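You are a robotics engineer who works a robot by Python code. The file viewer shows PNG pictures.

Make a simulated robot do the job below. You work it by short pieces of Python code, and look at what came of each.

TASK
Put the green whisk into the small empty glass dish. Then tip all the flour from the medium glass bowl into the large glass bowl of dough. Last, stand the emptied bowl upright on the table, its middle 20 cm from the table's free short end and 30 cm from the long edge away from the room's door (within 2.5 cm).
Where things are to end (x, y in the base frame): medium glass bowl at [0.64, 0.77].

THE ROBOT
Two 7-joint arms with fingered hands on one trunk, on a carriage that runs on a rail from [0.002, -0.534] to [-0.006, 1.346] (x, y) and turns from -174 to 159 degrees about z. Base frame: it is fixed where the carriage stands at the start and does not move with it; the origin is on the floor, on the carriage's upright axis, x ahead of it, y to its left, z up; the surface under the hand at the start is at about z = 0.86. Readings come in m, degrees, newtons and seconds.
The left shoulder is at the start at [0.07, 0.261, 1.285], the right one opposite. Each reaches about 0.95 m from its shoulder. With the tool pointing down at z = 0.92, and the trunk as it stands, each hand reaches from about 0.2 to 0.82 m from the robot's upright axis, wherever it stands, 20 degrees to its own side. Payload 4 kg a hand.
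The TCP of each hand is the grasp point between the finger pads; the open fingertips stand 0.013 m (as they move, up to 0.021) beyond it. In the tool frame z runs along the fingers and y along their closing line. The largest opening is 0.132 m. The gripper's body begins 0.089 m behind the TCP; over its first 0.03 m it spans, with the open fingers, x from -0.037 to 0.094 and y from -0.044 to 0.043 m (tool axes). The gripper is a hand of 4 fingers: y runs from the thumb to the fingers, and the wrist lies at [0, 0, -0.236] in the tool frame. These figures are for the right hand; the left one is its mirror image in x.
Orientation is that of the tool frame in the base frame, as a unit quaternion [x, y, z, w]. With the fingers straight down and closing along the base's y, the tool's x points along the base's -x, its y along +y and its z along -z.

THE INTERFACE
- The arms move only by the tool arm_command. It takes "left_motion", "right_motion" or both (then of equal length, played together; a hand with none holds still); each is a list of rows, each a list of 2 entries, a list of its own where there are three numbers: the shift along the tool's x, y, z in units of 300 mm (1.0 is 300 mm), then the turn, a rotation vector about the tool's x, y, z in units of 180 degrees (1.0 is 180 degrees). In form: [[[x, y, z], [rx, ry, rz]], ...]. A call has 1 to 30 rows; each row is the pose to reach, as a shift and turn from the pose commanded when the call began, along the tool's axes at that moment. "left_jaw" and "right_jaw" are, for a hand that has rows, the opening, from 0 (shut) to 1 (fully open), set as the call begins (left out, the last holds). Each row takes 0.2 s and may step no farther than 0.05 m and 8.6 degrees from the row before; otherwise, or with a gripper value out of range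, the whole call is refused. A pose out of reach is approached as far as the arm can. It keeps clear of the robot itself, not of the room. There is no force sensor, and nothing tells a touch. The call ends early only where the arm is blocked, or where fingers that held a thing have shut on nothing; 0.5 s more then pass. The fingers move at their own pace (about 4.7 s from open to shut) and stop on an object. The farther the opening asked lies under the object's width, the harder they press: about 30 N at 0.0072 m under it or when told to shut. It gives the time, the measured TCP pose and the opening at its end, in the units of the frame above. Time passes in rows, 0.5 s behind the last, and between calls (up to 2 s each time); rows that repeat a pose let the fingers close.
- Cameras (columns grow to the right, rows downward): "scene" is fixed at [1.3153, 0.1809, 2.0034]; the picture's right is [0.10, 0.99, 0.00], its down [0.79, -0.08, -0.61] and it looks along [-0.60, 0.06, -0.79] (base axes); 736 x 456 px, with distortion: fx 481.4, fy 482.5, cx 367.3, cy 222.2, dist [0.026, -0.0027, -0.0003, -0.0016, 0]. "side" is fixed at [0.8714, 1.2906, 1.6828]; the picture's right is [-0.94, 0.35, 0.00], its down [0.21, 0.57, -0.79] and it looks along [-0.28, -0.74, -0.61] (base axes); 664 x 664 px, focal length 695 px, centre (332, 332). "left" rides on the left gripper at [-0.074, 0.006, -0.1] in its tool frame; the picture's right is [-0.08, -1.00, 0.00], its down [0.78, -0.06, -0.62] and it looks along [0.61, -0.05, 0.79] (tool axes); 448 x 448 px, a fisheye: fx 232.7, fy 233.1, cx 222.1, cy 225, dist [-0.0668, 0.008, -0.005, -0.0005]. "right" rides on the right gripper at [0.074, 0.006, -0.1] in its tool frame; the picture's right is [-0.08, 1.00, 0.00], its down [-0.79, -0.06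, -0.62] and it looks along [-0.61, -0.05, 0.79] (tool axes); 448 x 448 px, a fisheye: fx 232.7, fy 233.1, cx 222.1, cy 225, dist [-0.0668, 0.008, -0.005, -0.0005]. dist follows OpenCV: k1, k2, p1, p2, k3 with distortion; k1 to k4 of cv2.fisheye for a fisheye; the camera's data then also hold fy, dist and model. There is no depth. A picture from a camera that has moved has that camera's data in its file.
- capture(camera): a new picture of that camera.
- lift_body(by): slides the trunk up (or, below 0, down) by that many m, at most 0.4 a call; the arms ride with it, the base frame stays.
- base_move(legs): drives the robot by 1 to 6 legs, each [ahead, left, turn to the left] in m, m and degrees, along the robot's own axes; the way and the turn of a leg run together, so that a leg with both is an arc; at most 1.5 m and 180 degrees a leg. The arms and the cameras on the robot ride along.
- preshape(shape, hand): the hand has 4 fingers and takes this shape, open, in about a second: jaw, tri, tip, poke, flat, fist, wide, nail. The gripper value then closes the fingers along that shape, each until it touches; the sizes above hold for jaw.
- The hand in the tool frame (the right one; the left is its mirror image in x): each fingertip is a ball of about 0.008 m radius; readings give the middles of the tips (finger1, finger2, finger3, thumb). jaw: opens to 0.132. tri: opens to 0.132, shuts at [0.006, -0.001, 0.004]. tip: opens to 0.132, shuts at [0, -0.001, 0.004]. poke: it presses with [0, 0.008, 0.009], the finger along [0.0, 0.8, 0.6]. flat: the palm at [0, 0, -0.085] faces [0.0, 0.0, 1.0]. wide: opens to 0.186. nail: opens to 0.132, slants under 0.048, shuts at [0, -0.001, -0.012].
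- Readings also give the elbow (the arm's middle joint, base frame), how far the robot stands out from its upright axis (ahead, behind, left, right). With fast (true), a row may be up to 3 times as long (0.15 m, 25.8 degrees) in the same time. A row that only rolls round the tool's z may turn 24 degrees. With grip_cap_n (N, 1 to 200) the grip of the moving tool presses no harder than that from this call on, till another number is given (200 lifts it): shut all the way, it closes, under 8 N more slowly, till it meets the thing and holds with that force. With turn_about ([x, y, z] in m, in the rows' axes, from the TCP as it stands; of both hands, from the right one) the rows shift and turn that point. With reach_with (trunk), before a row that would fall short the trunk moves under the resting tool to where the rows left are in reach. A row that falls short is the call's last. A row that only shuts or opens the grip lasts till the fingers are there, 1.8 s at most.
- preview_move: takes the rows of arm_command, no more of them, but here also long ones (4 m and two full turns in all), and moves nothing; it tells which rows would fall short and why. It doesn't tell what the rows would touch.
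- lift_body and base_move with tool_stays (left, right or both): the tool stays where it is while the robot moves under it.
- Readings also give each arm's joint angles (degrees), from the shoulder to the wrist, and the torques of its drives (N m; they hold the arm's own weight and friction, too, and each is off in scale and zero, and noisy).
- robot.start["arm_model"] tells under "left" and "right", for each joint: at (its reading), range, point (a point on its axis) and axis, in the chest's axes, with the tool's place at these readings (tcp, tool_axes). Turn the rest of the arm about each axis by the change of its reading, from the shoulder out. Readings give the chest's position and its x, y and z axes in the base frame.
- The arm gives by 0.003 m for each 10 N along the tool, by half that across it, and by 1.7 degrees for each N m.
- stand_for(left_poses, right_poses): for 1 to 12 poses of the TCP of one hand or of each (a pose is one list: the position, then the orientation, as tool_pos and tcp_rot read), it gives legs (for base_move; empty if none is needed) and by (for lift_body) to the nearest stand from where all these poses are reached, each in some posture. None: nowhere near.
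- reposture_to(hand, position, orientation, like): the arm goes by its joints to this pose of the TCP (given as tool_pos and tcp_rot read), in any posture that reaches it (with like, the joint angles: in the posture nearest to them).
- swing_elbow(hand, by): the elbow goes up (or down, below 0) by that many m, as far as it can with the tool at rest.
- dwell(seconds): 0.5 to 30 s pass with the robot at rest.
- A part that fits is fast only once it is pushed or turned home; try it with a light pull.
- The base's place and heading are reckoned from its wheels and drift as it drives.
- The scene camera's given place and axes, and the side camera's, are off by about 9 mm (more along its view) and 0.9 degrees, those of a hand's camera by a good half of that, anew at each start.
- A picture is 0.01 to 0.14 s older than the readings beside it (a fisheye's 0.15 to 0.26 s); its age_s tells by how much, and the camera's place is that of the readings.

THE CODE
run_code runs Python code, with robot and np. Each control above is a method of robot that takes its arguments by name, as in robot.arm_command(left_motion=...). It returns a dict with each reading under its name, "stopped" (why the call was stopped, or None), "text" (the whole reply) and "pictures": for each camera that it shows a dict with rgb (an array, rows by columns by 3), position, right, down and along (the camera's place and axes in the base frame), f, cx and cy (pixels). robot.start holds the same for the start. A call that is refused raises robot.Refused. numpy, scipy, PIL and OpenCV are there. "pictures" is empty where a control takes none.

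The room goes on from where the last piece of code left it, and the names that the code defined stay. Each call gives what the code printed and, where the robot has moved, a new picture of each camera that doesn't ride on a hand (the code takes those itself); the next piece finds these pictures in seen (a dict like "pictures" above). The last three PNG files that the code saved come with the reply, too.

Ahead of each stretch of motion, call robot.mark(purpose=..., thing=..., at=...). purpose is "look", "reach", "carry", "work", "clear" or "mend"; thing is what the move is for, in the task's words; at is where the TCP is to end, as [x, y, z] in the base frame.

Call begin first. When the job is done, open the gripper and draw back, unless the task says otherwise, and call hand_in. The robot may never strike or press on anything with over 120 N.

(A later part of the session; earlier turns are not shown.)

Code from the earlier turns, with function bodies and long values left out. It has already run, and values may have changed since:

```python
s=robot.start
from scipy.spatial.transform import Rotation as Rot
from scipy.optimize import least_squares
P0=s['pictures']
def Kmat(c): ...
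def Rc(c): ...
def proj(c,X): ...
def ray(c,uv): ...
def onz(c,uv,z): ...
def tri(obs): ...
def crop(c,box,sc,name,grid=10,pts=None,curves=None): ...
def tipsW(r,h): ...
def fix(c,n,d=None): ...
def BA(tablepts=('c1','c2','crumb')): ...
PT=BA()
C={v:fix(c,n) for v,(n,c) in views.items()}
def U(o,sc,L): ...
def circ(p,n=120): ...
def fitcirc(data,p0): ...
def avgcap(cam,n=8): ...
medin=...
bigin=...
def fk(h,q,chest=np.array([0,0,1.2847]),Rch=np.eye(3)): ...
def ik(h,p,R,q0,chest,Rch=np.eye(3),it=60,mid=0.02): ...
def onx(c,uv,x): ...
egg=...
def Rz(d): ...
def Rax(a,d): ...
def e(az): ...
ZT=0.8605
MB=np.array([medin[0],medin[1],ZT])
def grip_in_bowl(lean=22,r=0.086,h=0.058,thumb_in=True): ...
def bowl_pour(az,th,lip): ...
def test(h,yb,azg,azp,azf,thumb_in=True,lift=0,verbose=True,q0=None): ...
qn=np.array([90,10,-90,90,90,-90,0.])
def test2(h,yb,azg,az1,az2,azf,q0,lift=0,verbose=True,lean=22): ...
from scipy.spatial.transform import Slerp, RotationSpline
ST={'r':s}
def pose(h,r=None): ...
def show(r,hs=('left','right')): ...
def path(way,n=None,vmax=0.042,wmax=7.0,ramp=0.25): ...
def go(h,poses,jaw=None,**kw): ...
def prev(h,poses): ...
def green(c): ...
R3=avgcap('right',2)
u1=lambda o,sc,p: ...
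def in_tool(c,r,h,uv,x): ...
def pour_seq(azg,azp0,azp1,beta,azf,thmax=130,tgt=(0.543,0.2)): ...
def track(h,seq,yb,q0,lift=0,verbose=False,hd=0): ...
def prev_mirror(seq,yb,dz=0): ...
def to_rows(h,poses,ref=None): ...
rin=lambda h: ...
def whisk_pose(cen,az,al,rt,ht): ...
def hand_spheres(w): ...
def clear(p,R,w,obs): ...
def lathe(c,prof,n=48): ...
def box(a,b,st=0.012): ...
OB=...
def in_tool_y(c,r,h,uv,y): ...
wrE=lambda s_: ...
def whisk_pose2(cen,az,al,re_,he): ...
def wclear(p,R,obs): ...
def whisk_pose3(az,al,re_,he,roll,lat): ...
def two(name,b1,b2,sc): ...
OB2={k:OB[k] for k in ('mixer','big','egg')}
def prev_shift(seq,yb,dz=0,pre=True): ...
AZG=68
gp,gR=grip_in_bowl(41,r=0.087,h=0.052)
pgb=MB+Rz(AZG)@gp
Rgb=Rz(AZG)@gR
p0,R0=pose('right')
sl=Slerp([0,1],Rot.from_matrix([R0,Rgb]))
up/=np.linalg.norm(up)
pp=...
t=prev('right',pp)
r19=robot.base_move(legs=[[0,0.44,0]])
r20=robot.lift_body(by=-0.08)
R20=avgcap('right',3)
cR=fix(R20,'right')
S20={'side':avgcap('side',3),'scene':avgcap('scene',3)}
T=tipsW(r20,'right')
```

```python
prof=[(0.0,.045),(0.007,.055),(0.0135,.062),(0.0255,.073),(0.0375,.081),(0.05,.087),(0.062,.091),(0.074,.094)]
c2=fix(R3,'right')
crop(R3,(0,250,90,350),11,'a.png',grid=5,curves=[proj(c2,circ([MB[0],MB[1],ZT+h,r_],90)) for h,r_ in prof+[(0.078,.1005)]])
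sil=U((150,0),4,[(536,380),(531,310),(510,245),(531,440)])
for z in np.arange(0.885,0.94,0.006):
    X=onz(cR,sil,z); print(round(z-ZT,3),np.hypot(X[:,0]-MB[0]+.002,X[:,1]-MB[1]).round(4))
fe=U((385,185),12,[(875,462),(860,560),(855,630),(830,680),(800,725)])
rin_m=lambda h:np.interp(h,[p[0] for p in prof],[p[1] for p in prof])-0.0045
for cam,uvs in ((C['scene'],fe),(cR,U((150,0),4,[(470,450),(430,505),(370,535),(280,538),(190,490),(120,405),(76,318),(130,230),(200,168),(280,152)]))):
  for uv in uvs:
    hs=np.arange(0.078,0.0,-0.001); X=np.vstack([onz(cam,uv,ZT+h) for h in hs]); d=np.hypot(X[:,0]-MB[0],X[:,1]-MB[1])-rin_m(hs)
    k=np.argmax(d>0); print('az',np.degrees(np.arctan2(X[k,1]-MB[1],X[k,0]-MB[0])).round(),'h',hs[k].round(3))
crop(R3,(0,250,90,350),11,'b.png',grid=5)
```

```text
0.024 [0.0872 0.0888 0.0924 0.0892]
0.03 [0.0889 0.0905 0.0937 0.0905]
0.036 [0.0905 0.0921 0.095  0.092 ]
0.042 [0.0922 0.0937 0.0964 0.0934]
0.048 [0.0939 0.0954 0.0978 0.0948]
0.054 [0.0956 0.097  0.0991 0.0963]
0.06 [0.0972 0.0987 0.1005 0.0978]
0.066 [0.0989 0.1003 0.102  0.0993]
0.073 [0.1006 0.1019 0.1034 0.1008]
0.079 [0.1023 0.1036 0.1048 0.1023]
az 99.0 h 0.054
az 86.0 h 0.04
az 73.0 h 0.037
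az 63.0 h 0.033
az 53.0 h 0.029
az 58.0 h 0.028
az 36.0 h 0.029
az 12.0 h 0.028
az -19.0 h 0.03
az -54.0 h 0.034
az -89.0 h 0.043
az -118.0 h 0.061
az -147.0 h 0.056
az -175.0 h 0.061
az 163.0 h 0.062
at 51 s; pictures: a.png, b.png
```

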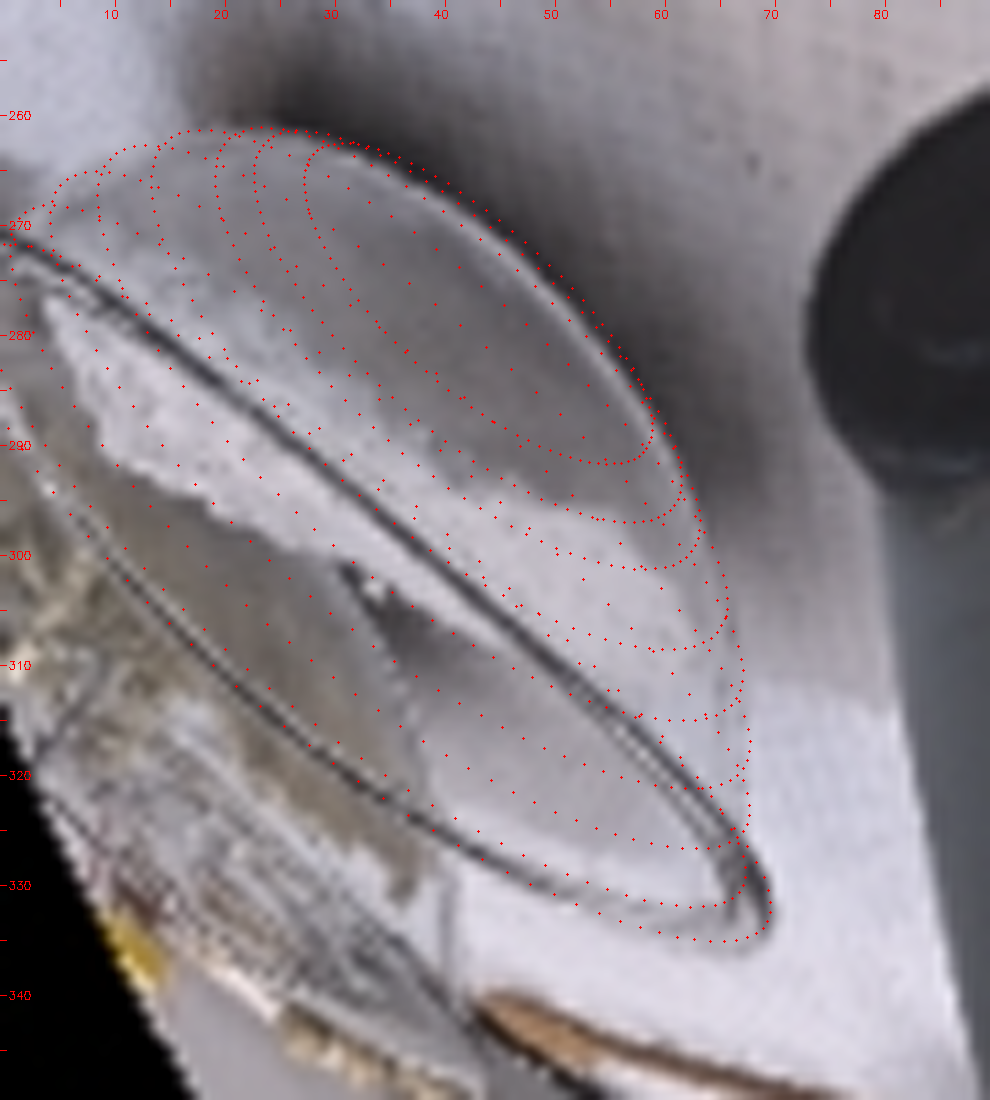

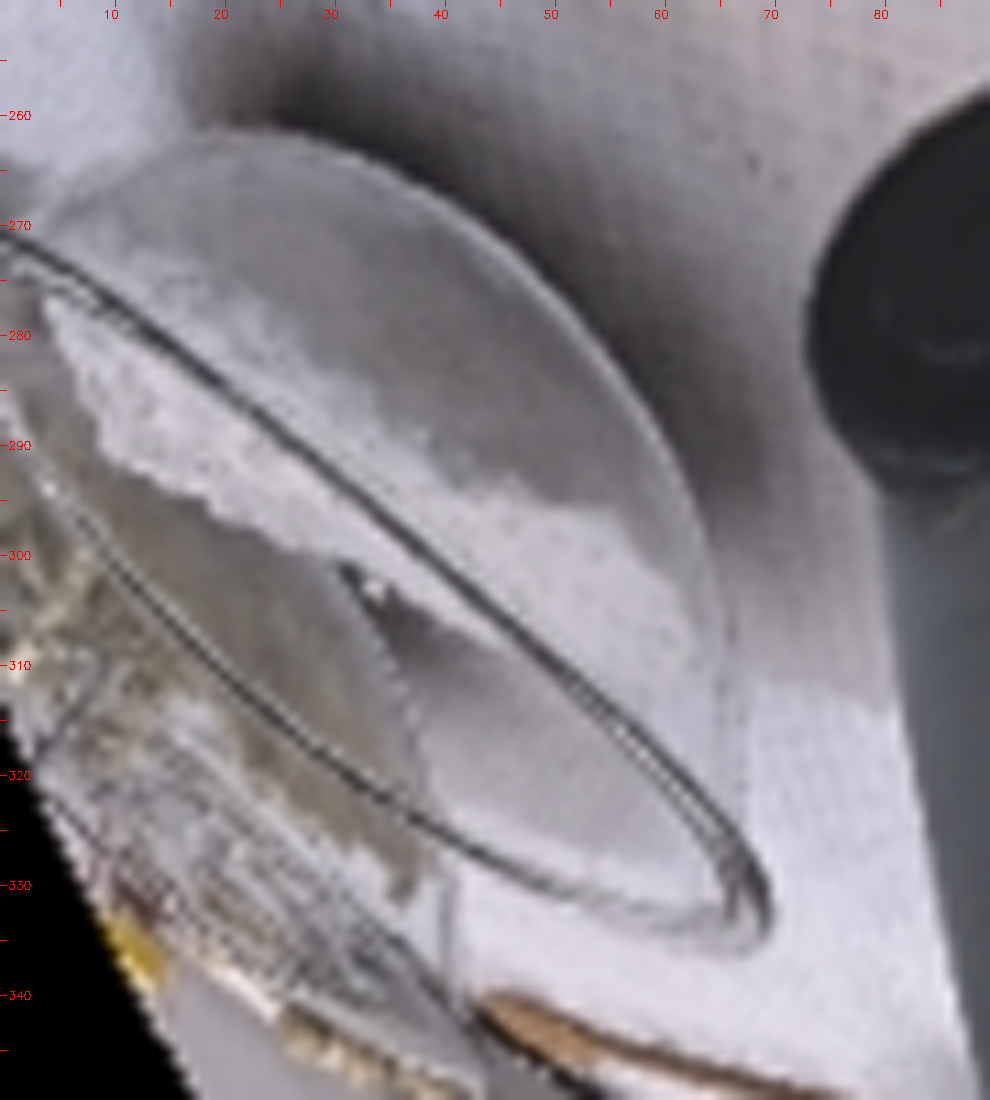

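```python
ph=np.arange(0,0.0745,0.004); pr=np.interp(ph,[p[0] for p in prof],[p[1] for p in prof])
mprof=list(zip(ph,pr))+list(zip(ph[2:],pr[2:]-0.0048))+[(0.078,.091),(0.078,.096),(0.077,.1005),(0.074,.099)]
MBo=MB+[-0.001,0,0]
OB['med']=lathe(MBo,mprof,120); OB3={k:OB[k] for k in ('med','big','egg')}
LEAN=37; gp,gR=grip_in_bowl(LEAN,r=0.0862,h=0.049); pgb=MBo+Rz(AZG)@gp; Rgb=Rz(AZG)@gR
app=np.sin(np.radians(20))*e(AZG)+[0,0,np.cos(np.radians(20))]
for d in (0.07,0.055,0.04,0.03,0.02,0.01,0): print(d,clear(pgb+d*app,Rgb,0.05,OB3))
p0,R0=pose('right')
pp=path([(p0,R0),(pgb+0.10*app,Rgb),(pgb+0.055*app,Rgb)],vmax=0.028); print(len(pp))
t=prev('right',pp+[(pgb,Rgb)])
if 'every row' in t['text']:
    robot.mark(purpose='reach',thing='medium glass bowl',at=[float(x) for x in pgb])
    r21=go('right',pp,jaw=0.05/0.132)
    R21=avgcap('right',3); cR=fix(R21,'right')
    crop(R21,(30,0,400,330),3.2,'a.png',curves=[proj(cR,circ([MBo[0],MBo[1],medin[2],r_],200)) for r_ in (medin[3],0.1005)],pts=proj(cR,np.vstack([PT['crumb'],tipsW(r21,'right')])))
```

```text
0.07 {'med': 0.0279, 'big': 0.1644, 'egg': 0.1314, 'table': 0.0829}
0.055 {'med': 0.0199, 'big': 0.1578, 'egg': 0.1287, 'table': 0.0688}
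0.04 {'med': 0.0188, 'big': 0.1524, 'egg': 0.1276, 'table': 0.0547}
0.03 {'med': 0.0207, 'big': 0.1494, 'egg': 0.1275, 'table': 0.0453}
0.02 {'med': 0.0189, 'big': 0.1471, 'egg': 0.1277, 'table': 0.0359}
0.01 {'med': 0.0172, 'big': 0.1453, 'egg': 0.1242, 'table': 0.0265}
0 {'med': 0.0158, 'big': 0.1442, 'egg': 0.1182, 'table': 0.0171}
8
every row is in reach
right fingertips at the last pose, as now bent (base frame): [[0.539, 0.522, 0.891], [0.561, 0.514, 0.892], [0.582, 0.505, 0.892], [0.547, 0.48, 0.921]]
t 53.3 stopped None base [0.0032, 0.6841, 0.3] chest [-0.0029, 0.6804, 1.1992]
right [0.5622, 0.5181, 0.9622] [0.182, 0.93, -0.313, -0.059] w 0.0491 
  q [108.9, 6.6, -124.4, 88.2, 114.1, -97.5, 2.1] tau [24.17, 4.47, 7.27, -5.03, -0.41, -0.61, -0.29] elb [0.4302, 0.4101, 1.3042] 
  tips [[0.0235, 0.0336, 0.0051], [0.0006, 0.0326, 0.0057], [-0.0236, 0.033, 0.0054], [0.0006, -0.0342, 0.004]]
at 53 s; pictures: scene, side, a.png
```

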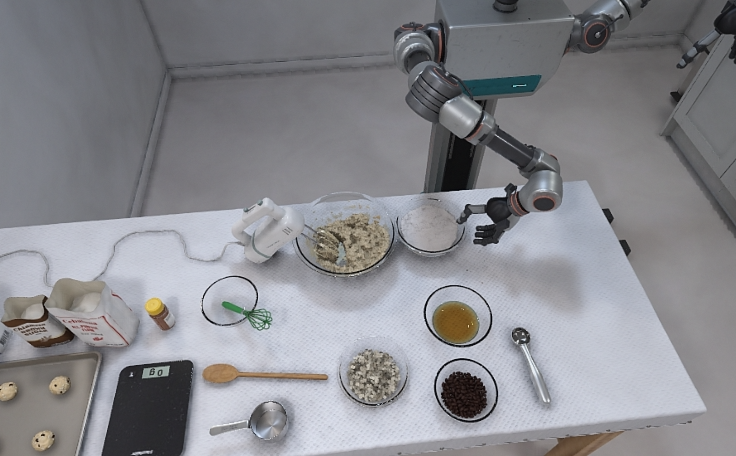

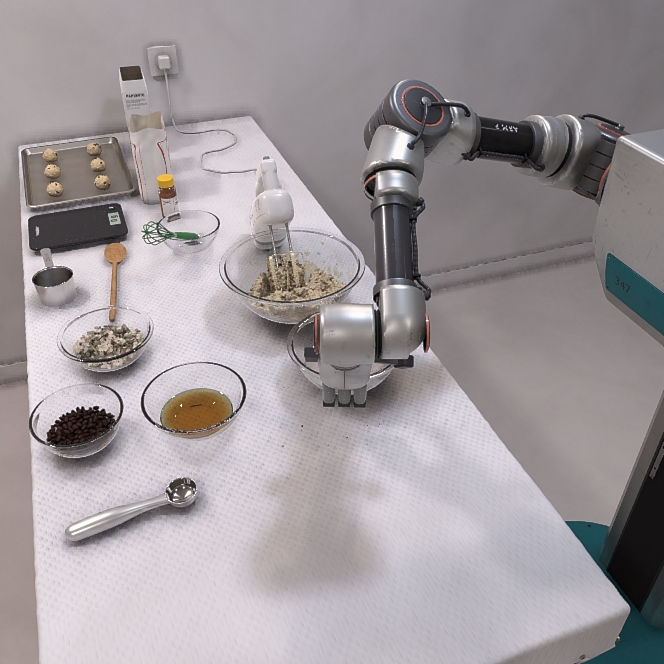

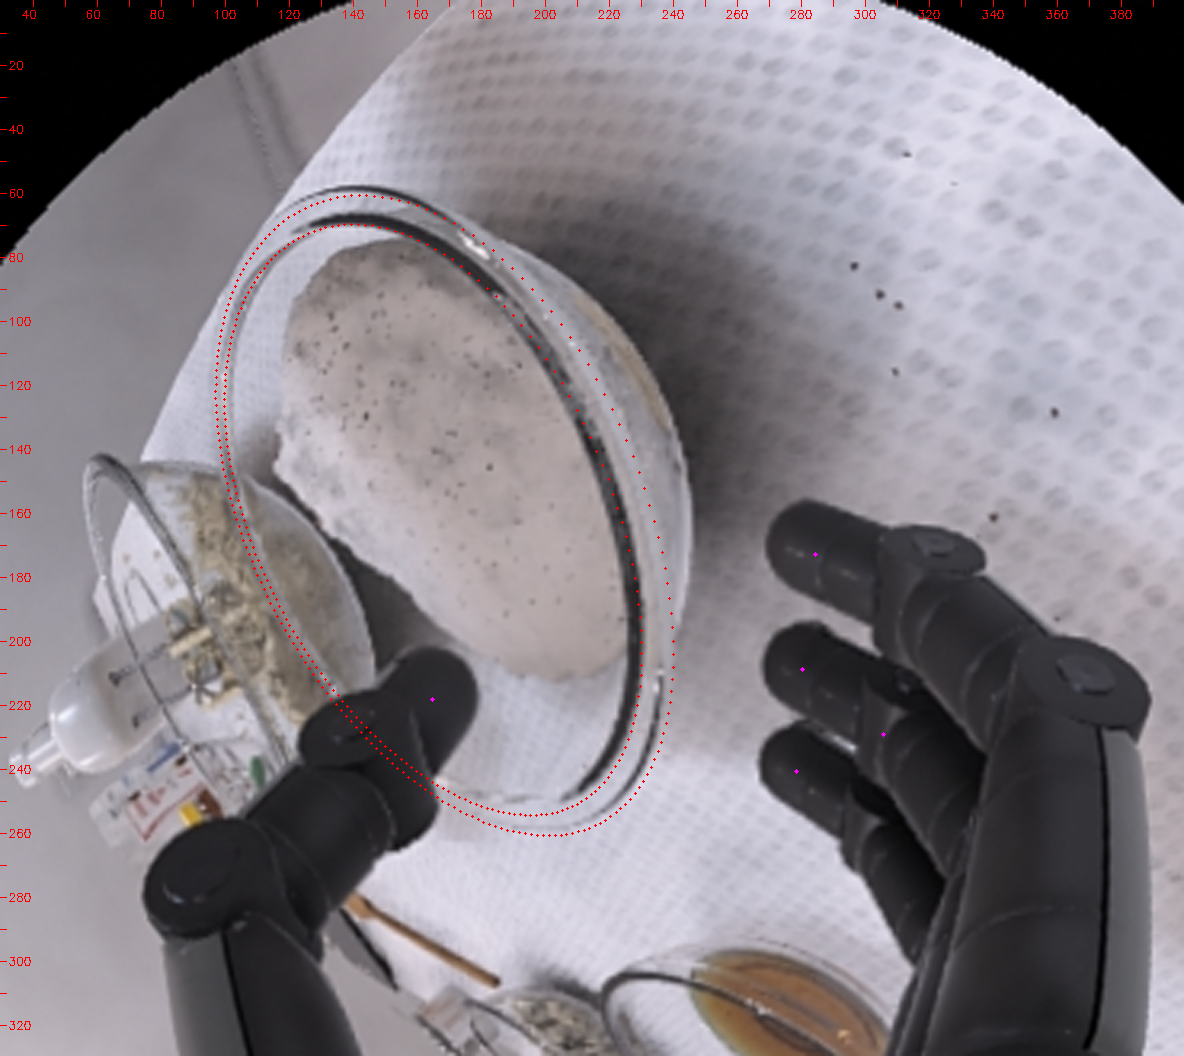

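```python
uvr=U((30,0),3.2,[(300,230),(360,219),(430,236),(500,293),(560,380),(605,475),(630,570),(636,650),(624,730),(595,778),(565,796),(232,400),(245,290)])
def res(p):
    X=onz(cR,uvr,p[2]); return np.r_[(np.hypot(X[:,0]-p[0],X[:,1]-p[1])-0.0925)*1000,(p[2]-medin[2])*1000]
so=least_squares(res,medin[:3],loss='soft_l1'); print(so.x,so.fun.round(1),so.x-medin[:3])
p,R=pose('right'); print('cam in tool',R.T@(R21['position']-p))
off=np.r_[so.x[:2]-medin[:2],0]
if np.linalg.norm(off)<0.007:
    MBo=MB+off*0.85; pgb=MBo+Rz(AZG)@gp; print(pgb)
    r=go('right',path([pose('right'),(pgb,Rgb)],n=6),jaw=0.028/0.132)
    R22a=avgcap('right',2); tau0=np.array(r['right_joint torques']); r22a=r
    r22=robot.arm_command(right_motion=[[[0,0,0],[0,0,0]]],right_jaw=0.0,grip_cap_n=200); ST['r']=r22; show(r22,('right',))
    R22=avgcap('right',2); cR=fix(R22,'right')
    crop(R22,(20,20,400,390),3,'a.png',curves=[proj(cR,circ([MBo[0],MBo[1],medin[2],r_],200)) for r_ in (medin[3],)],pts=proj(cR,tipsW(r22,'right')))
    crop(avgcap('scene',2),(385,170,535,275),8,'b.png',curves=[proj(C['scene'],circ(medin))])
```

```text
[0.5198 0.4199 0.9375] [ 0.3 -0.4  0.6  0.2 -0.6 -0.3 -0.3 -0.2  0.3  0.3 -0.3 -6.5  0.6 -1.1] [-0.0036 -0.0005 -0.0011]
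cam in tool [ 0.0746  0.0057 -0.0996]
[0.5526 0.4999 0.9095]
t 55.7 stopped None base [0.0032, 0.6841, 0.3] chest [-0.0029, 0.6804, 1.1992]
right [0.5539, 0.4991, 0.9095] [0.181, 0.931, -0.31, -0.063] w 0.0278 
  q [104.5, 9.0, -126.7, 91.2, 109.7, -93.3, 4.1] tau [23.94, 3.76, 7.22, -4.87, -0.29, -0.69, -0.28] elb [0.4344, 0.3899, 1.2773] 
  tips [[0.0234, 0.0226, 0.0065], [0.0002, 0.0219, 0.0047], [-0.023, 0.0219, 0.0057], [-0.0004, -0.0241, 0.0031]]
t 57.7 stopped None base [0.0032, 0.6841, 0.3] chest [-0.0029, 0.6802, 1.1992]
right [0.5529, 0.4981, 0.908] [0.181, 0.932, -0.309, -0.062] w 0.0001 
  q [104.5, 9.1, -126.7, 91.3, 109.6, -93.1, 4.1] tau [24.94, 4.05, 7.81, -4.68, -0.44, -0.86, -0.25] elb [0.4356, 0.3884, 1.2739] 
  tips [[0.0226, 0.0034, 0.0043], [-0.0002, 0.0073, 0.0047], [-0.0229, 0.005, 0.0048], [0.0005, -0.0088, 0.0033]]
at 58 s; pictures: scene, side, a.png, b.png
```

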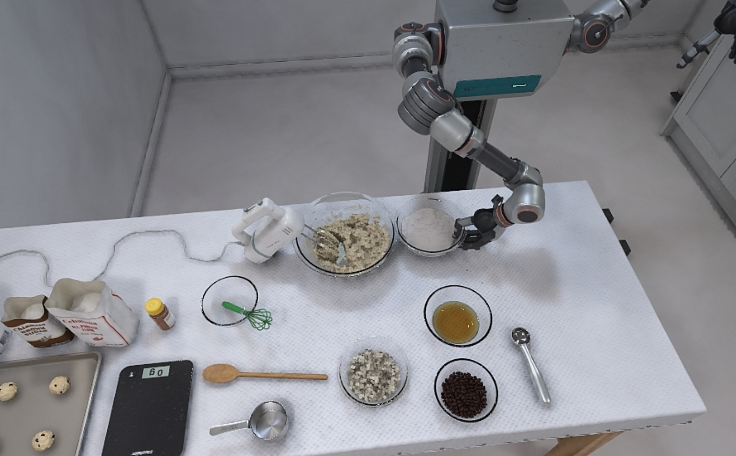

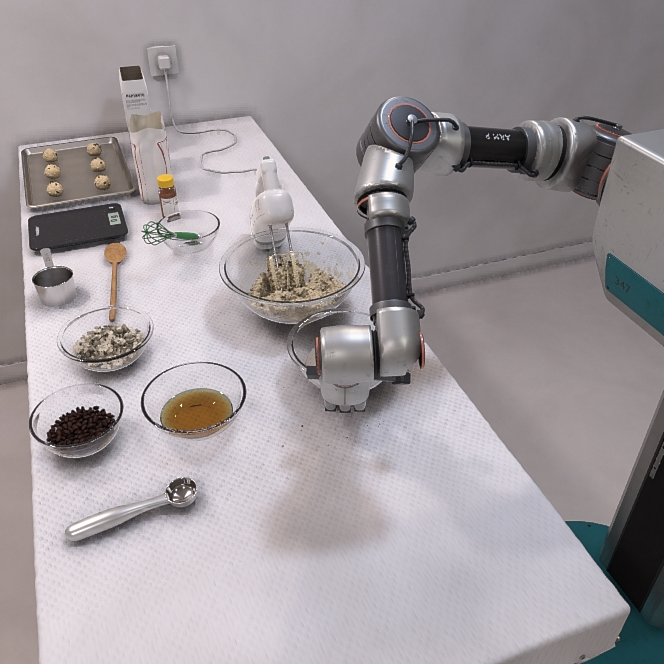

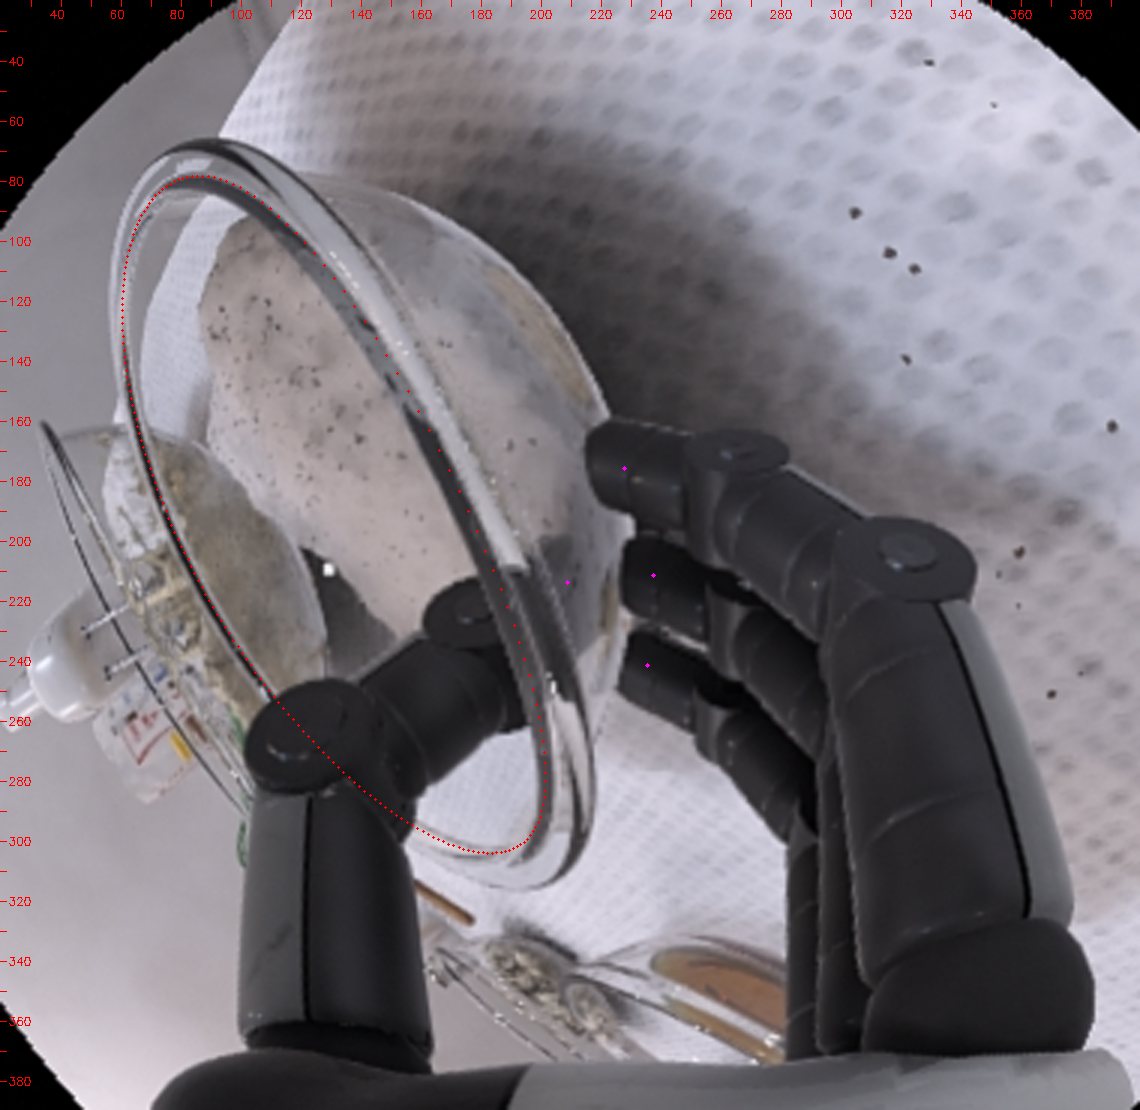

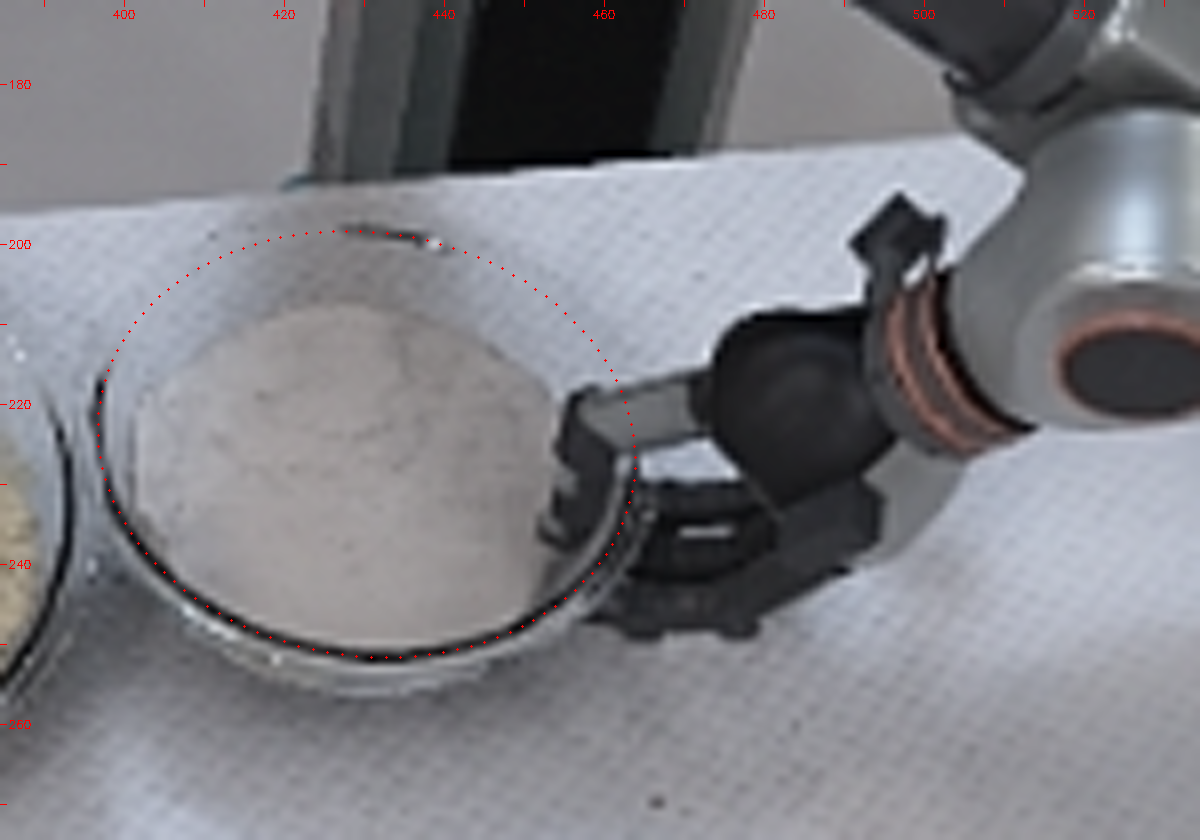

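```python
p,R=pose('right'); BIT=(R.T@(MBo-p),R.T@Rz(AZG))   # bowl in tool
def bowl_world(r=None,bit=None):
    p,R=pose('right',r); b=bit or BIT; return p+R@b[0],R@b[1]
def rim(bp,bR,r_=0.0925,h=0.078,n=200): return bp+circ([0,0,h,r_],n)@bR.T
robot.mark(purpose='carry',thing='medium glass bowl',at=[0.62,0.41,1.08])
r23=go('right',path([(p,R),(p+[0,0.001,0.012],R),(p+[0.002,0.014,0.04],R)],n=7))
R23=avgcap('right',2); cR=fix(R23,'right'); bw=bowl_world()
crop(R23,(20,20,400,390),3,'a.png',curves=[proj(cR,rim(*bw))],pts=proj(cR,tipsW(r23,'right')))
S23=avgcap('scene',2); crop(S23,(385,160,545,275),7,'b.png',curves=[proj(C['scene'],rim(*bw))])
```

```text
t 59.5 stopped None base [0.0032, 0.6841, 0.3] chest [-0.0027, 0.6814, 1.1998]
right [0.5558, 0.5134, 0.9487] [0.181, 0.933, -0.305, -0.063] w 0.0001 
  q [108.0, 8.2, -124.4, 90.8, 113.0, -95.9, 3.3] tau [26.9, 3.65, 8.05, -5.26, -0.71, -2.45, -0.3] elb [0.4309, 0.3964, 1.3002] 
  tips [[0.0227, 0.0052, 0.0045], [-0.0002, 0.008, 0.0052], [-0.0229, 0.005, 0.0048], [-0.0001, -0.0104, 0.0024]]
at 60 s; pictures: scene, side, a.png, b.png
```

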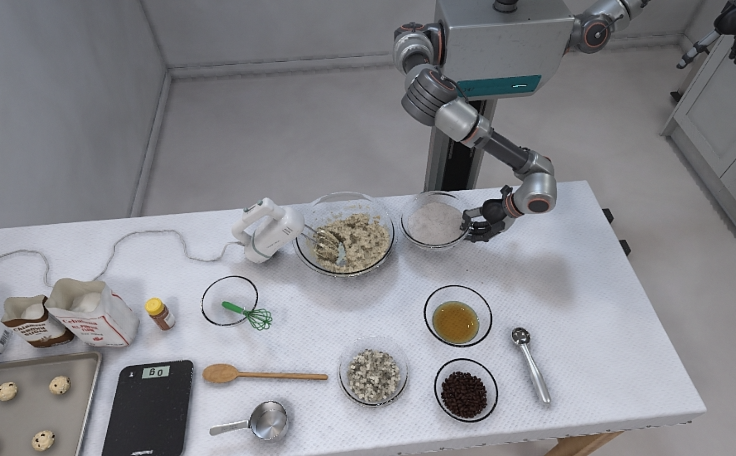

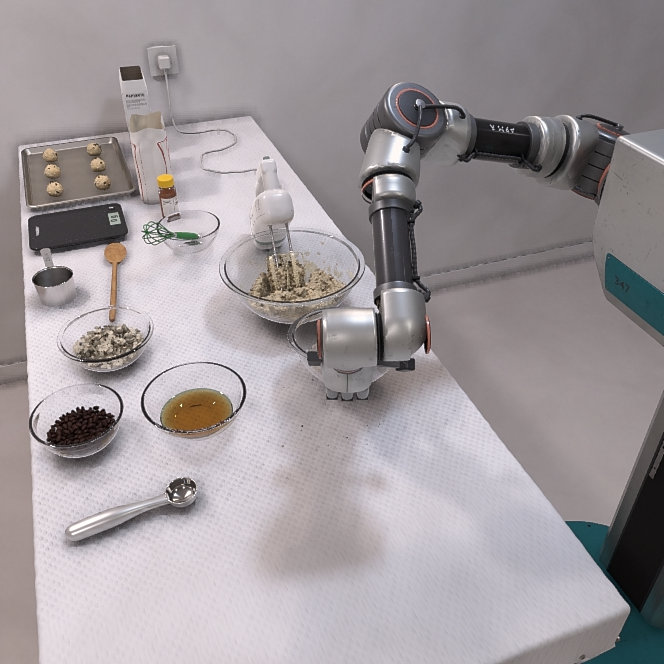

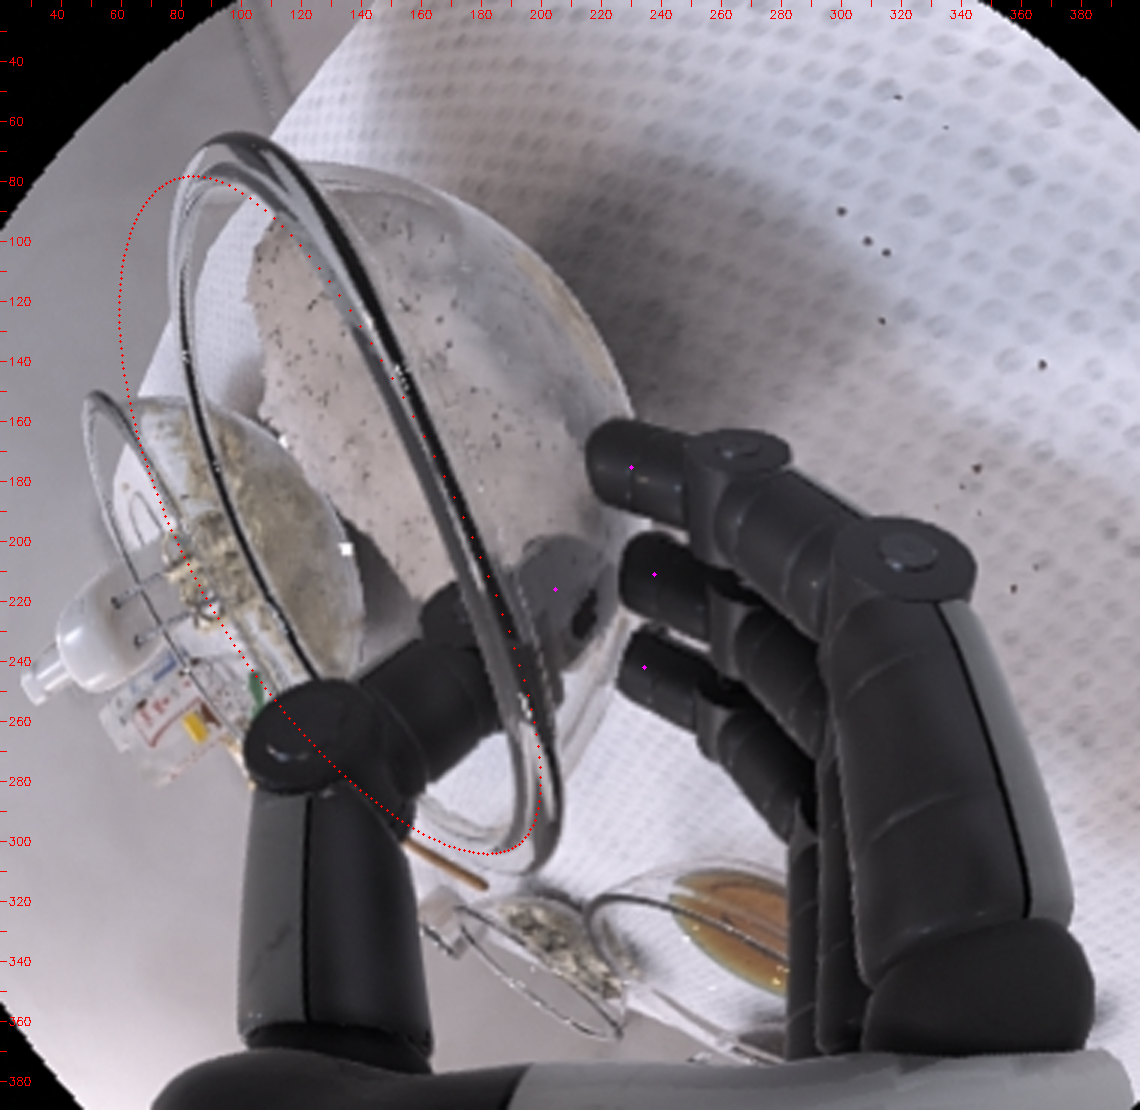

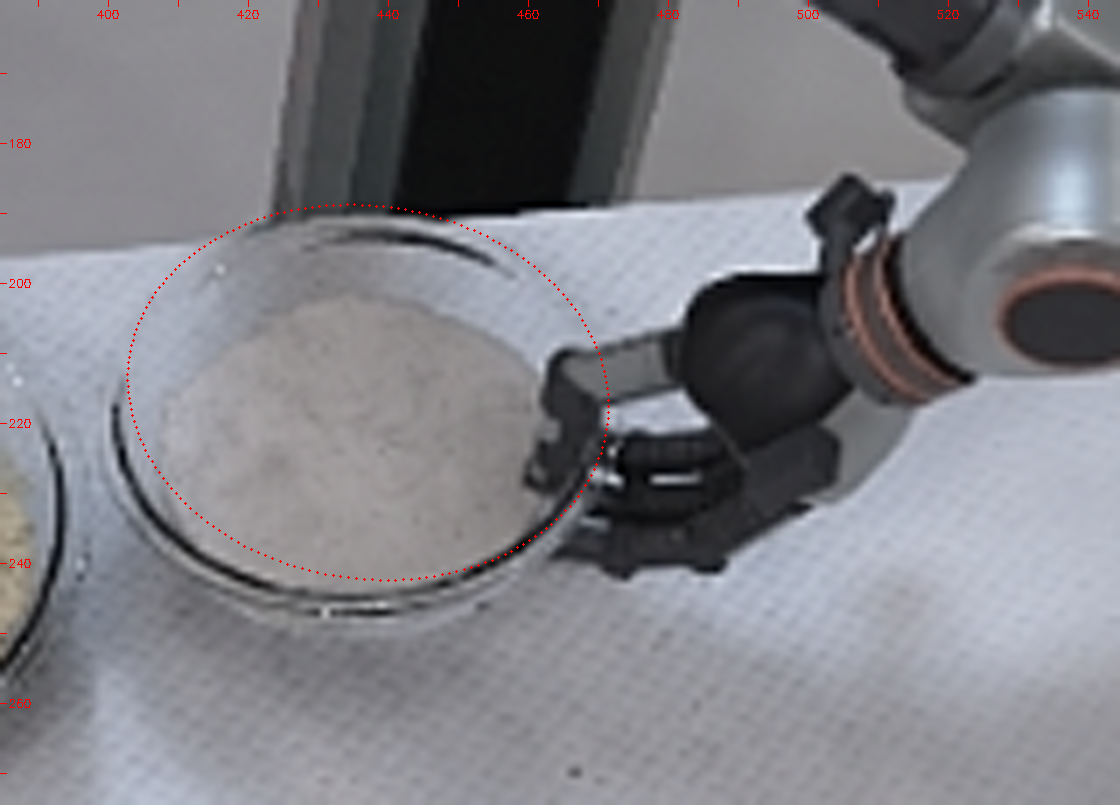

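```python
# hand camera in the tool frame (nominal + correction)
p_,R_=pose('right',s); cam0=dict(P0['right']); cam0['position']=np.array([0.074,0.006,-0.1])
for k in ('right','down','along'): cam0[k]=R_.T@P0['right'][k]
camT=fix(cam0,'right'); BIT0=BIT; PIN=np.array([0,0,0.004])
def bit_from(x):
    Q=Rot.from_rotvec(np.radians(x[:3])).as_matrix(); return PIN+Q@(BIT0[0]-PIN)+x[3:]/1000,Q@BIT0[1]
def fit_bit(uv,x0=np.zeros(6)):
    uv=np.array(uv)
    def res(x):
        c=proj(camT,rim(*bit_from(x),n=1500)); d=np.linalg.norm(uv[:,None]-c[None],axis=2); k=d.argmin(1)
        t=c[(k+1)%1500]-c[k-1]; t/=np.linalg.norm(t,axis=1)[:,None]; v=uv-c[k]
        return np.r_[v[:,0]*t[:,1]-v[:,1]*t[:,0],x[1:3]/6,x[3:]/2]
    so=least_squares(res,x0,diff_step=None,x_scale=1); print('x',so.x.round(1),'res',so.fun[:len(uv)].round(1)); return so.x
x22=fit_bit(U((20,20),3,[(197,183),(260,212),(330,290),(390,385),(450,490),(500,590),(535,710),(540,800),(490,855),(126,370),(145,450),(185,545),(240,645),(272,695),(125,280)]))
x23=fit_bit(U((20,20),3,[(226,169),(280,205),(330,280),(378,375),(430,495),(475,605),(510,710),(524,790),(490,840),(184,320),(195,410),(225,500),(265,595),(312,672)]),x22)
BIT=bit_from(x23); bp,bR=bowl_world(); print(bp,bR[:,2],np.degrees(np.arccos(bR[2,2])))
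R23b=avgcap('right',2); crop(R23b,(20,20,400,390),3,'a.png',curves=[proj(camT,rim(*BIT))])
```

```text
x [-0.2 -0.  -0.6 -0.1  0.6 -0.3] res [-0.2 -0.2  0.3  1.1  0.1 -1.7 -0.4  0.9 -0.4 -0.4 -0.1  0.8  0.4 -0.7  0.2]
x [-8.3 -0.1 -0.  -0.   1.  -1.6] res [-0.4 -0.5 -0.   0.6  1.1  0.2 -0.7 -1.1  0.4  1.4 -0.4 -0.1 -0.9 -0.2]
[0.5267 0.4441 0.8898] [-0.0558 -0.1421  0.9883] 8.778844566896328
at 60 s; pictures: a.png
```

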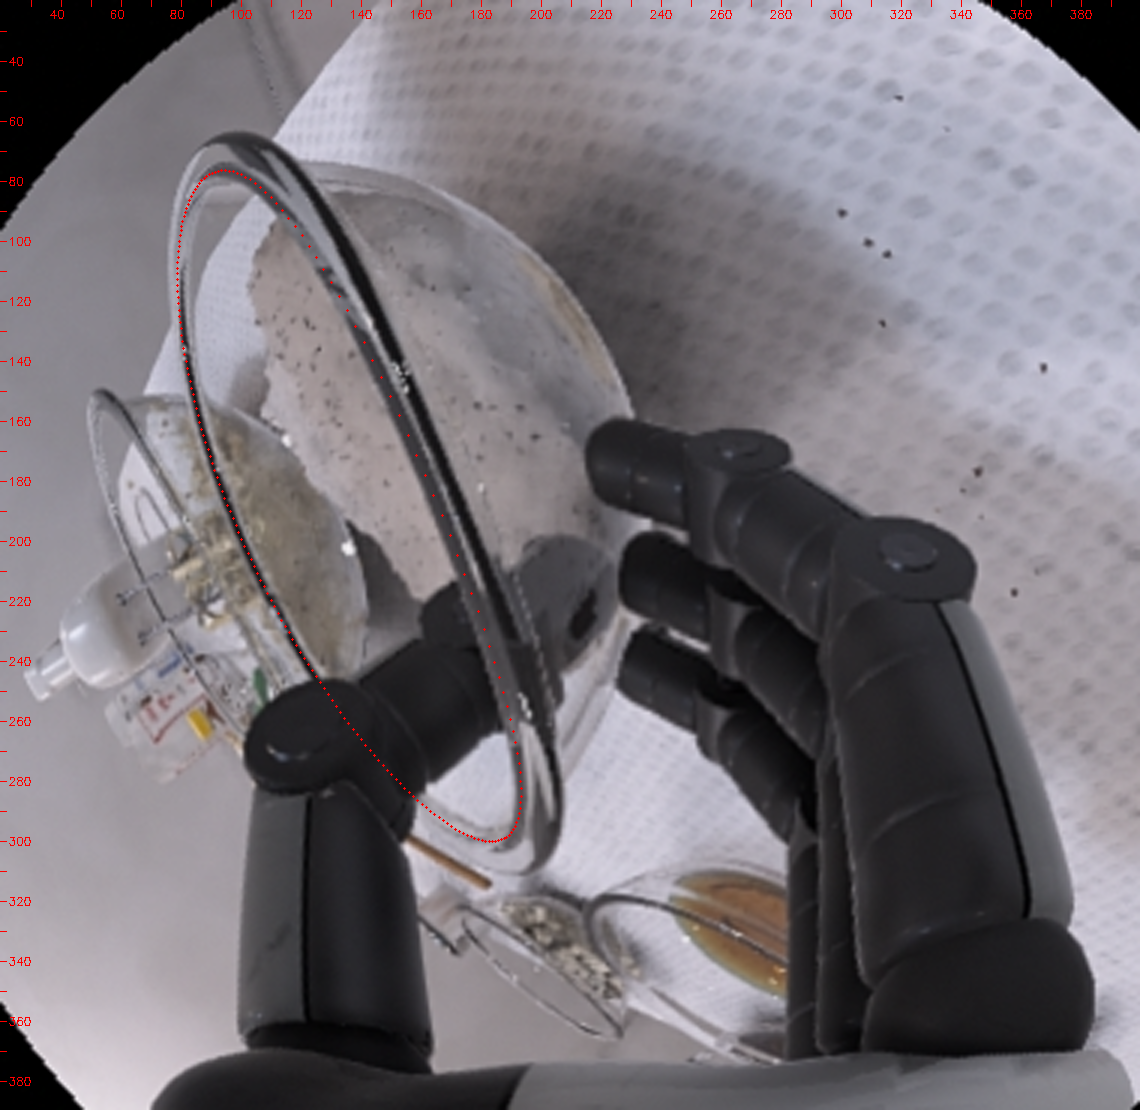

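```python
MEDPTS=np.vstack([circ([0,0,h,r_],48) for h,r_ in prof+[(0.078,.1005),(0,.02)]])
def bclear(bp,bR):
    X=bp+MEDPTS@bR.T
    return {n:round(float(np.linalg.norm(X[:,None]-OB[n][None],axis=2).min()),3) for n in ('big','mixer','egg')}
def tool_for(bp,bR,bit=None):
    b=bit or BIT; R=bR@b[1].T; return bp-R@b[0],R
TGT=np.array([0.537,0.203])
def pour_pose(th):
    az=np.interp(th,[20,50,80],[60,47,40]); d=np.interp(th,[20,35,50,100,130],[.065,.045,.036,.036,.045]); z=np.interp(th,[20,35,50,70,100,130],[1.045,1.02,1.0,.985,.982,.99])
    return bowl_pour(az,th,np.r_[TGT+d*e(az)[:2],z])
bp,bR=bowl_world()
wayB=[(bp,bR),(bp+[0.004,0.008,0.05],bR),(bp+[0.022,-0.004,0.103],Rz(-1)@bR),bowl_pour(64,13,np.array([0.55,0.305,1.055])),pour_pose(22),pour_pose(32),pour_pose(42)]
ppA=path([tool_for(*b) for b in wayB],vmax=0.02,wmax=3.5,ramp=0.2); print(len(ppA))
for p,R in ppA: b=(p+R@BIT[0],R@BIT[1]); print(p,np.degrees(np.arccos(b[1][2,2])).round(),bclear(*b))
rest=[tool_for(*pour_pose(t)) for t in (50,60,70,80,90,100,110,120,130,140)]
for (p,R),t in zip(rest,(50,60,70,80,90,100,110,120,130,140)): print(t,p,bclear(*pour_pose(t)),clear(p,R,0.003,OB2))
t=prev('right',ppA[1::2]+rest)
```

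```text
24
[0.5558 0.5136 0.9494] 9.0 {'big': 0.015, 'mixer': 0.258, 'egg': 0.101}
[0.5559 0.5149 0.9536] 9.0 {'big': 0.014, 'mixer': 0.258, 'egg': 0.102}
[0.5562 0.5175 0.9637] 9.0 {'big': 0.016, 'mixer': 0.259, 'egg': 0.104}
[0.5575 0.5202 0.9794] 9.0 {'big': 0.026, 'mixer': 0.26, 'egg': 0.109}
[0.5597 0.5214 0.9983] 9.0 {'big': 0.038, 'mixer': 0.26, 'egg': 0.115}
[0.5634 0.5198 1.0172] 9.0 {'big': 0.047, 'mixer': 0.259, 'egg': 0.122}
[0.569  0.5159 1.0353] 9.0 {'big': 0.054, 'mixer': 0.256, 'egg': 0.129}
[0.5781 0.5095 1.051 ] 9.0 {'big': 0.059, 'mixer': 0.252, 'egg': 0.133}
[0.5936 0.5    1.0575] 10.0 {'big': 0.057, 'mixer': 0.244, 'egg': 0.126}
[0.6098 0.4899 1.0607] 11.0 {'big': 0.053, 'mixer': 0.235, 'egg': 0.117}
[0.6251 0.4785 1.0637] 12.0 {'big': 0.049, 'mixer': 0.224, 'egg': 0.11}
[0.6376 0.4644 1.0678] 14.0 {'big': 0.044, 'mixer': 0.211, 'egg': 0.106}
[0.6479 0.4484 1.0717] 17.0 {'big': 0.038, 'mixer': 0.197, 'egg': 0.105}
[0.6566 0.4315 1.0757] 19.0 {'big': 0.033, 'mixer': 0.182, 'egg': 0.106}
[0.6626 0.4143 1.0805] 22.0 {'big': 0.029, 'mixer': 0.168, 'egg': 0.11}
[0.6639 0.4031 1.085 ] 25.0 {'big': 0.027, 'mixer': 0.159, 'egg': 0.114}
[0.6647 0.3944 1.0894] 28.0 {'big': 0.026, 'mixer': 0.153, 'egg': 0.117}
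[0.6651 0.3863 1.0939] 31.0 {'big': 0.025, 'mixer': 0.148, 'egg': 0.121}
[0.6651 0.3775 1.0984] 34.0 {'big': 0.024, 'mixer': 0.143, 'egg': 0.125}
[0.6648 0.3689 1.1028] 37.0 {'big': 0.024, 'mixer': 0.138, 'egg': 0.129}
[0.6644 0.3618 1.1065] 40.0 {'big': 0.024, 'mixer': 0.134, 'egg': 0.133}
[0.664  0.3573 1.1089] 41.0 {'big': 0.024, 'mixer': 0.132, 'egg': 0.135}
[0.6637 0.3553 1.1099] 42.0 {'big': 0.024, 'mixer': 0.131, 'egg': 0.136}
[0.6637 0.355  1.11  ] 42.0 {'big': 0.024, 'mixer': 0.131, 'egg': 0.136}
50 [0.6589 0.3324 1.1203] {'big': 0.024, 'mixer': 0.12, 'egg': 0.147} {'mixer': 0.2531, 'big': 0.1464, 'egg': 0.201, 'table': 0.2458}
60 [0.6477 0.3111 1.1355] {'big': 0.03, 'mixer': 0.114, 'egg': 0.156} {'mixer': 0.2326, 'big': 0.1559, 'egg': 0.2262, 'table': 0.2592}
70 [0.6323 0.2886 1.1465] {'big': 0.036, 'mixer': 0.106, 'egg': 0.163} {'mixer': 0.2104, 'big': 0.1645, 'egg': 0.2496, 'table': 0.2685}
80 [0.6132 0.2657 1.159 ] {'big': 0.045, 'mixer': 0.097, 'egg': 0.176} {'mixer': 0.1912, 'big': 0.1779, 'egg': 0.2771, 'table': 0.2796}
90 [0.5892 0.2455 1.1662] {'big': 0.054, 'mixer': 0.09, 'egg': 0.191} {'mixer': 0.1715, 'big': 0.1903, 'egg': 0.3008, 'table': 0.2856}
100 [0.5644 0.2248 1.1679] {'big': 0.055, 'mixer': 0.082, 'egg': 0.204} {'mixer': 0.1469, 'big': 0.2012, 'egg': 0.3221, 'table': 0.2846}
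110 [0.542  0.206  1.1676] {'big': 0.056, 'mixer': 0.075, 'egg': 0.215} {'mixer': 0.1206, 'big': 0.189, 'egg': 0.3413, 'table': 0.2741}
120 [0.5204 0.1878 1.1617] {'big': 0.057, 'mixer': 0.066, 'egg': 0.223} {'mixer': 0.0969, 'big': 0.1661, 'egg': 0.3574, 'table': 0.2587}
130 [0.5002 0.1709 1.1505] {'big': 0.058, 'mixer': 0.055, 'egg': 0.229} {'mixer': 0.0732, 'big': 0.1412, 'egg': 0.3703, 'table': 0.239}
140 [0.48   0.1539 1.1318] {'big': 0.056, 'mixer': 0.041, 'egg': 0.23} {'mixer': 0.0596, 'big': 0.1114, 'egg': 0.381, 'table': 0.1889}
every row is in reach
right fingertips at the last pose, as now bent (base frame): [[0.468, 0.176, 1.14], [0.482, 0.159, 1.144], [0.497, 0.141, 1.142], [0.482, 0.158, 1.126]]
at 60 s; pictures: scene, side
```

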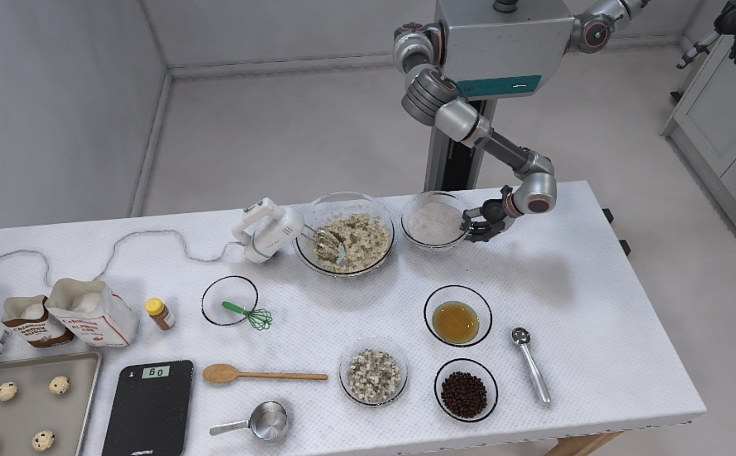

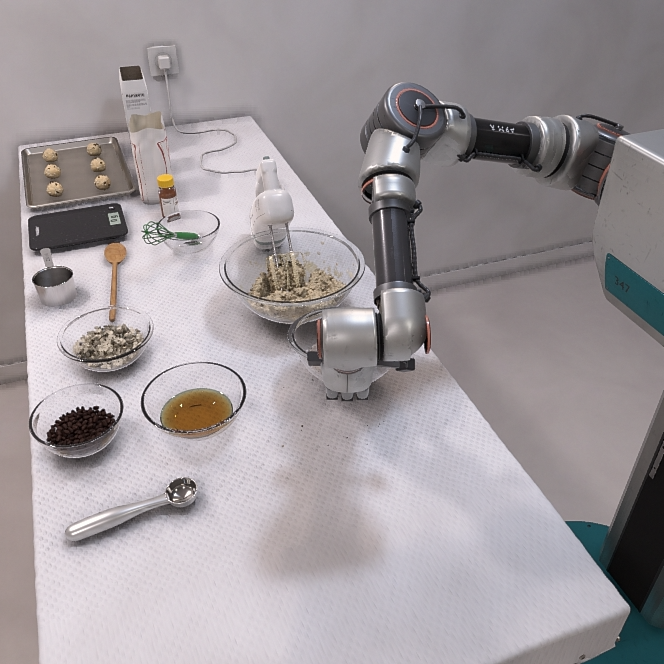

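```python
wayB=[(bp,bR),(bp+[0.004,0.010,0.05],bR),(bp+[0.022,-0.004,0.105],Rz(-1)@bR),bowl_pour(64,8.5,np.array([0.548,0.305,1.062])),bowl_pour(61,15,np.array([0.565,0.263,1.053])),pour_pose(26),pour_pose(34),pour_pose(42)]
ppA=path([tool_for(*b) for b in wayB],vmax=0.021,wmax=3.5,ramp=0.2); print(len(ppA))
cl=[bclear(p+R@BIT[0],R@BIT[1])['big'] for p,R in ppA]; print(cl)
t=prev('right',ppA)
def look(tag=''):
    global Rh,Ssd,Ssc
    Rh=avgcap('right',2); Ssd=avgcap('side',1); Ssc=avgcap('scene',1); bw=bowl_world()
    crop(Rh,(0,20,380,390),3,'a.png',curves=[proj(camT,rim(*BIT))])
    crop(Ssd,(190,120,420,380),4,'b.png',curves=[proj(C['side'],rim(*bw,n=80))])
    crop(Ssc,(270,140,490,330),5,'c.png',curves=[proj(C['scene'],rim(*bw,n=80))])
if 'every row' in t['text'] and min(cl)>0.012:
    robot.mark(purpose='carry',thing='medium glass bowl',at=[float(x) for x in ppA[-1][0]])
    r24=go('right',ppA); look()
```

```text
25
[0.016, 0.014, 0.017, 0.027, 0.04, 0.049, 0.056, 0.061, 0.057, 0.052, 0.047, 0.04, 0.034, 0.031, 0.029, 0.028, 0.027, 0.026, 0.025, 0.024, 0.024, 0.024, 0.024, 0.024, 0.024]
every row is in reach
right fingertips at the last pose, as now bent (base frame): [[0.647, 0.374, 1.106], [0.667, 0.363, 1.106], [0.684, 0.347, 1.106], [0.656, 0.349, 1.109]]
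t 65.9 stopped None base [0.0032, 0.6841, 0.3] chest [-0.0019, 0.6821, 1.2022]
right [0.663, 0.3579, 1.1113] [0.334, 0.942, -0.032, -0.012] w 0.0001 
  q [120.3, 34.8, -116.7, 79.8, 114.9, -90.6, -11.9] tau [28.54, -2.4, 11.93, -6.46, -1.25, -0.87, -0.31] elb [0.3546, 0.2361, 1.3539] 
  tips [[0.0232, 0.0039, 0.0054], [-0.0002, 0.008, 0.0052], [-0.0229, 0.005, 0.0048], [-0.0001, -0.0104, 0.0024]]
at 66 s; pictures: scene, side, a.png, b.png, c.png
```

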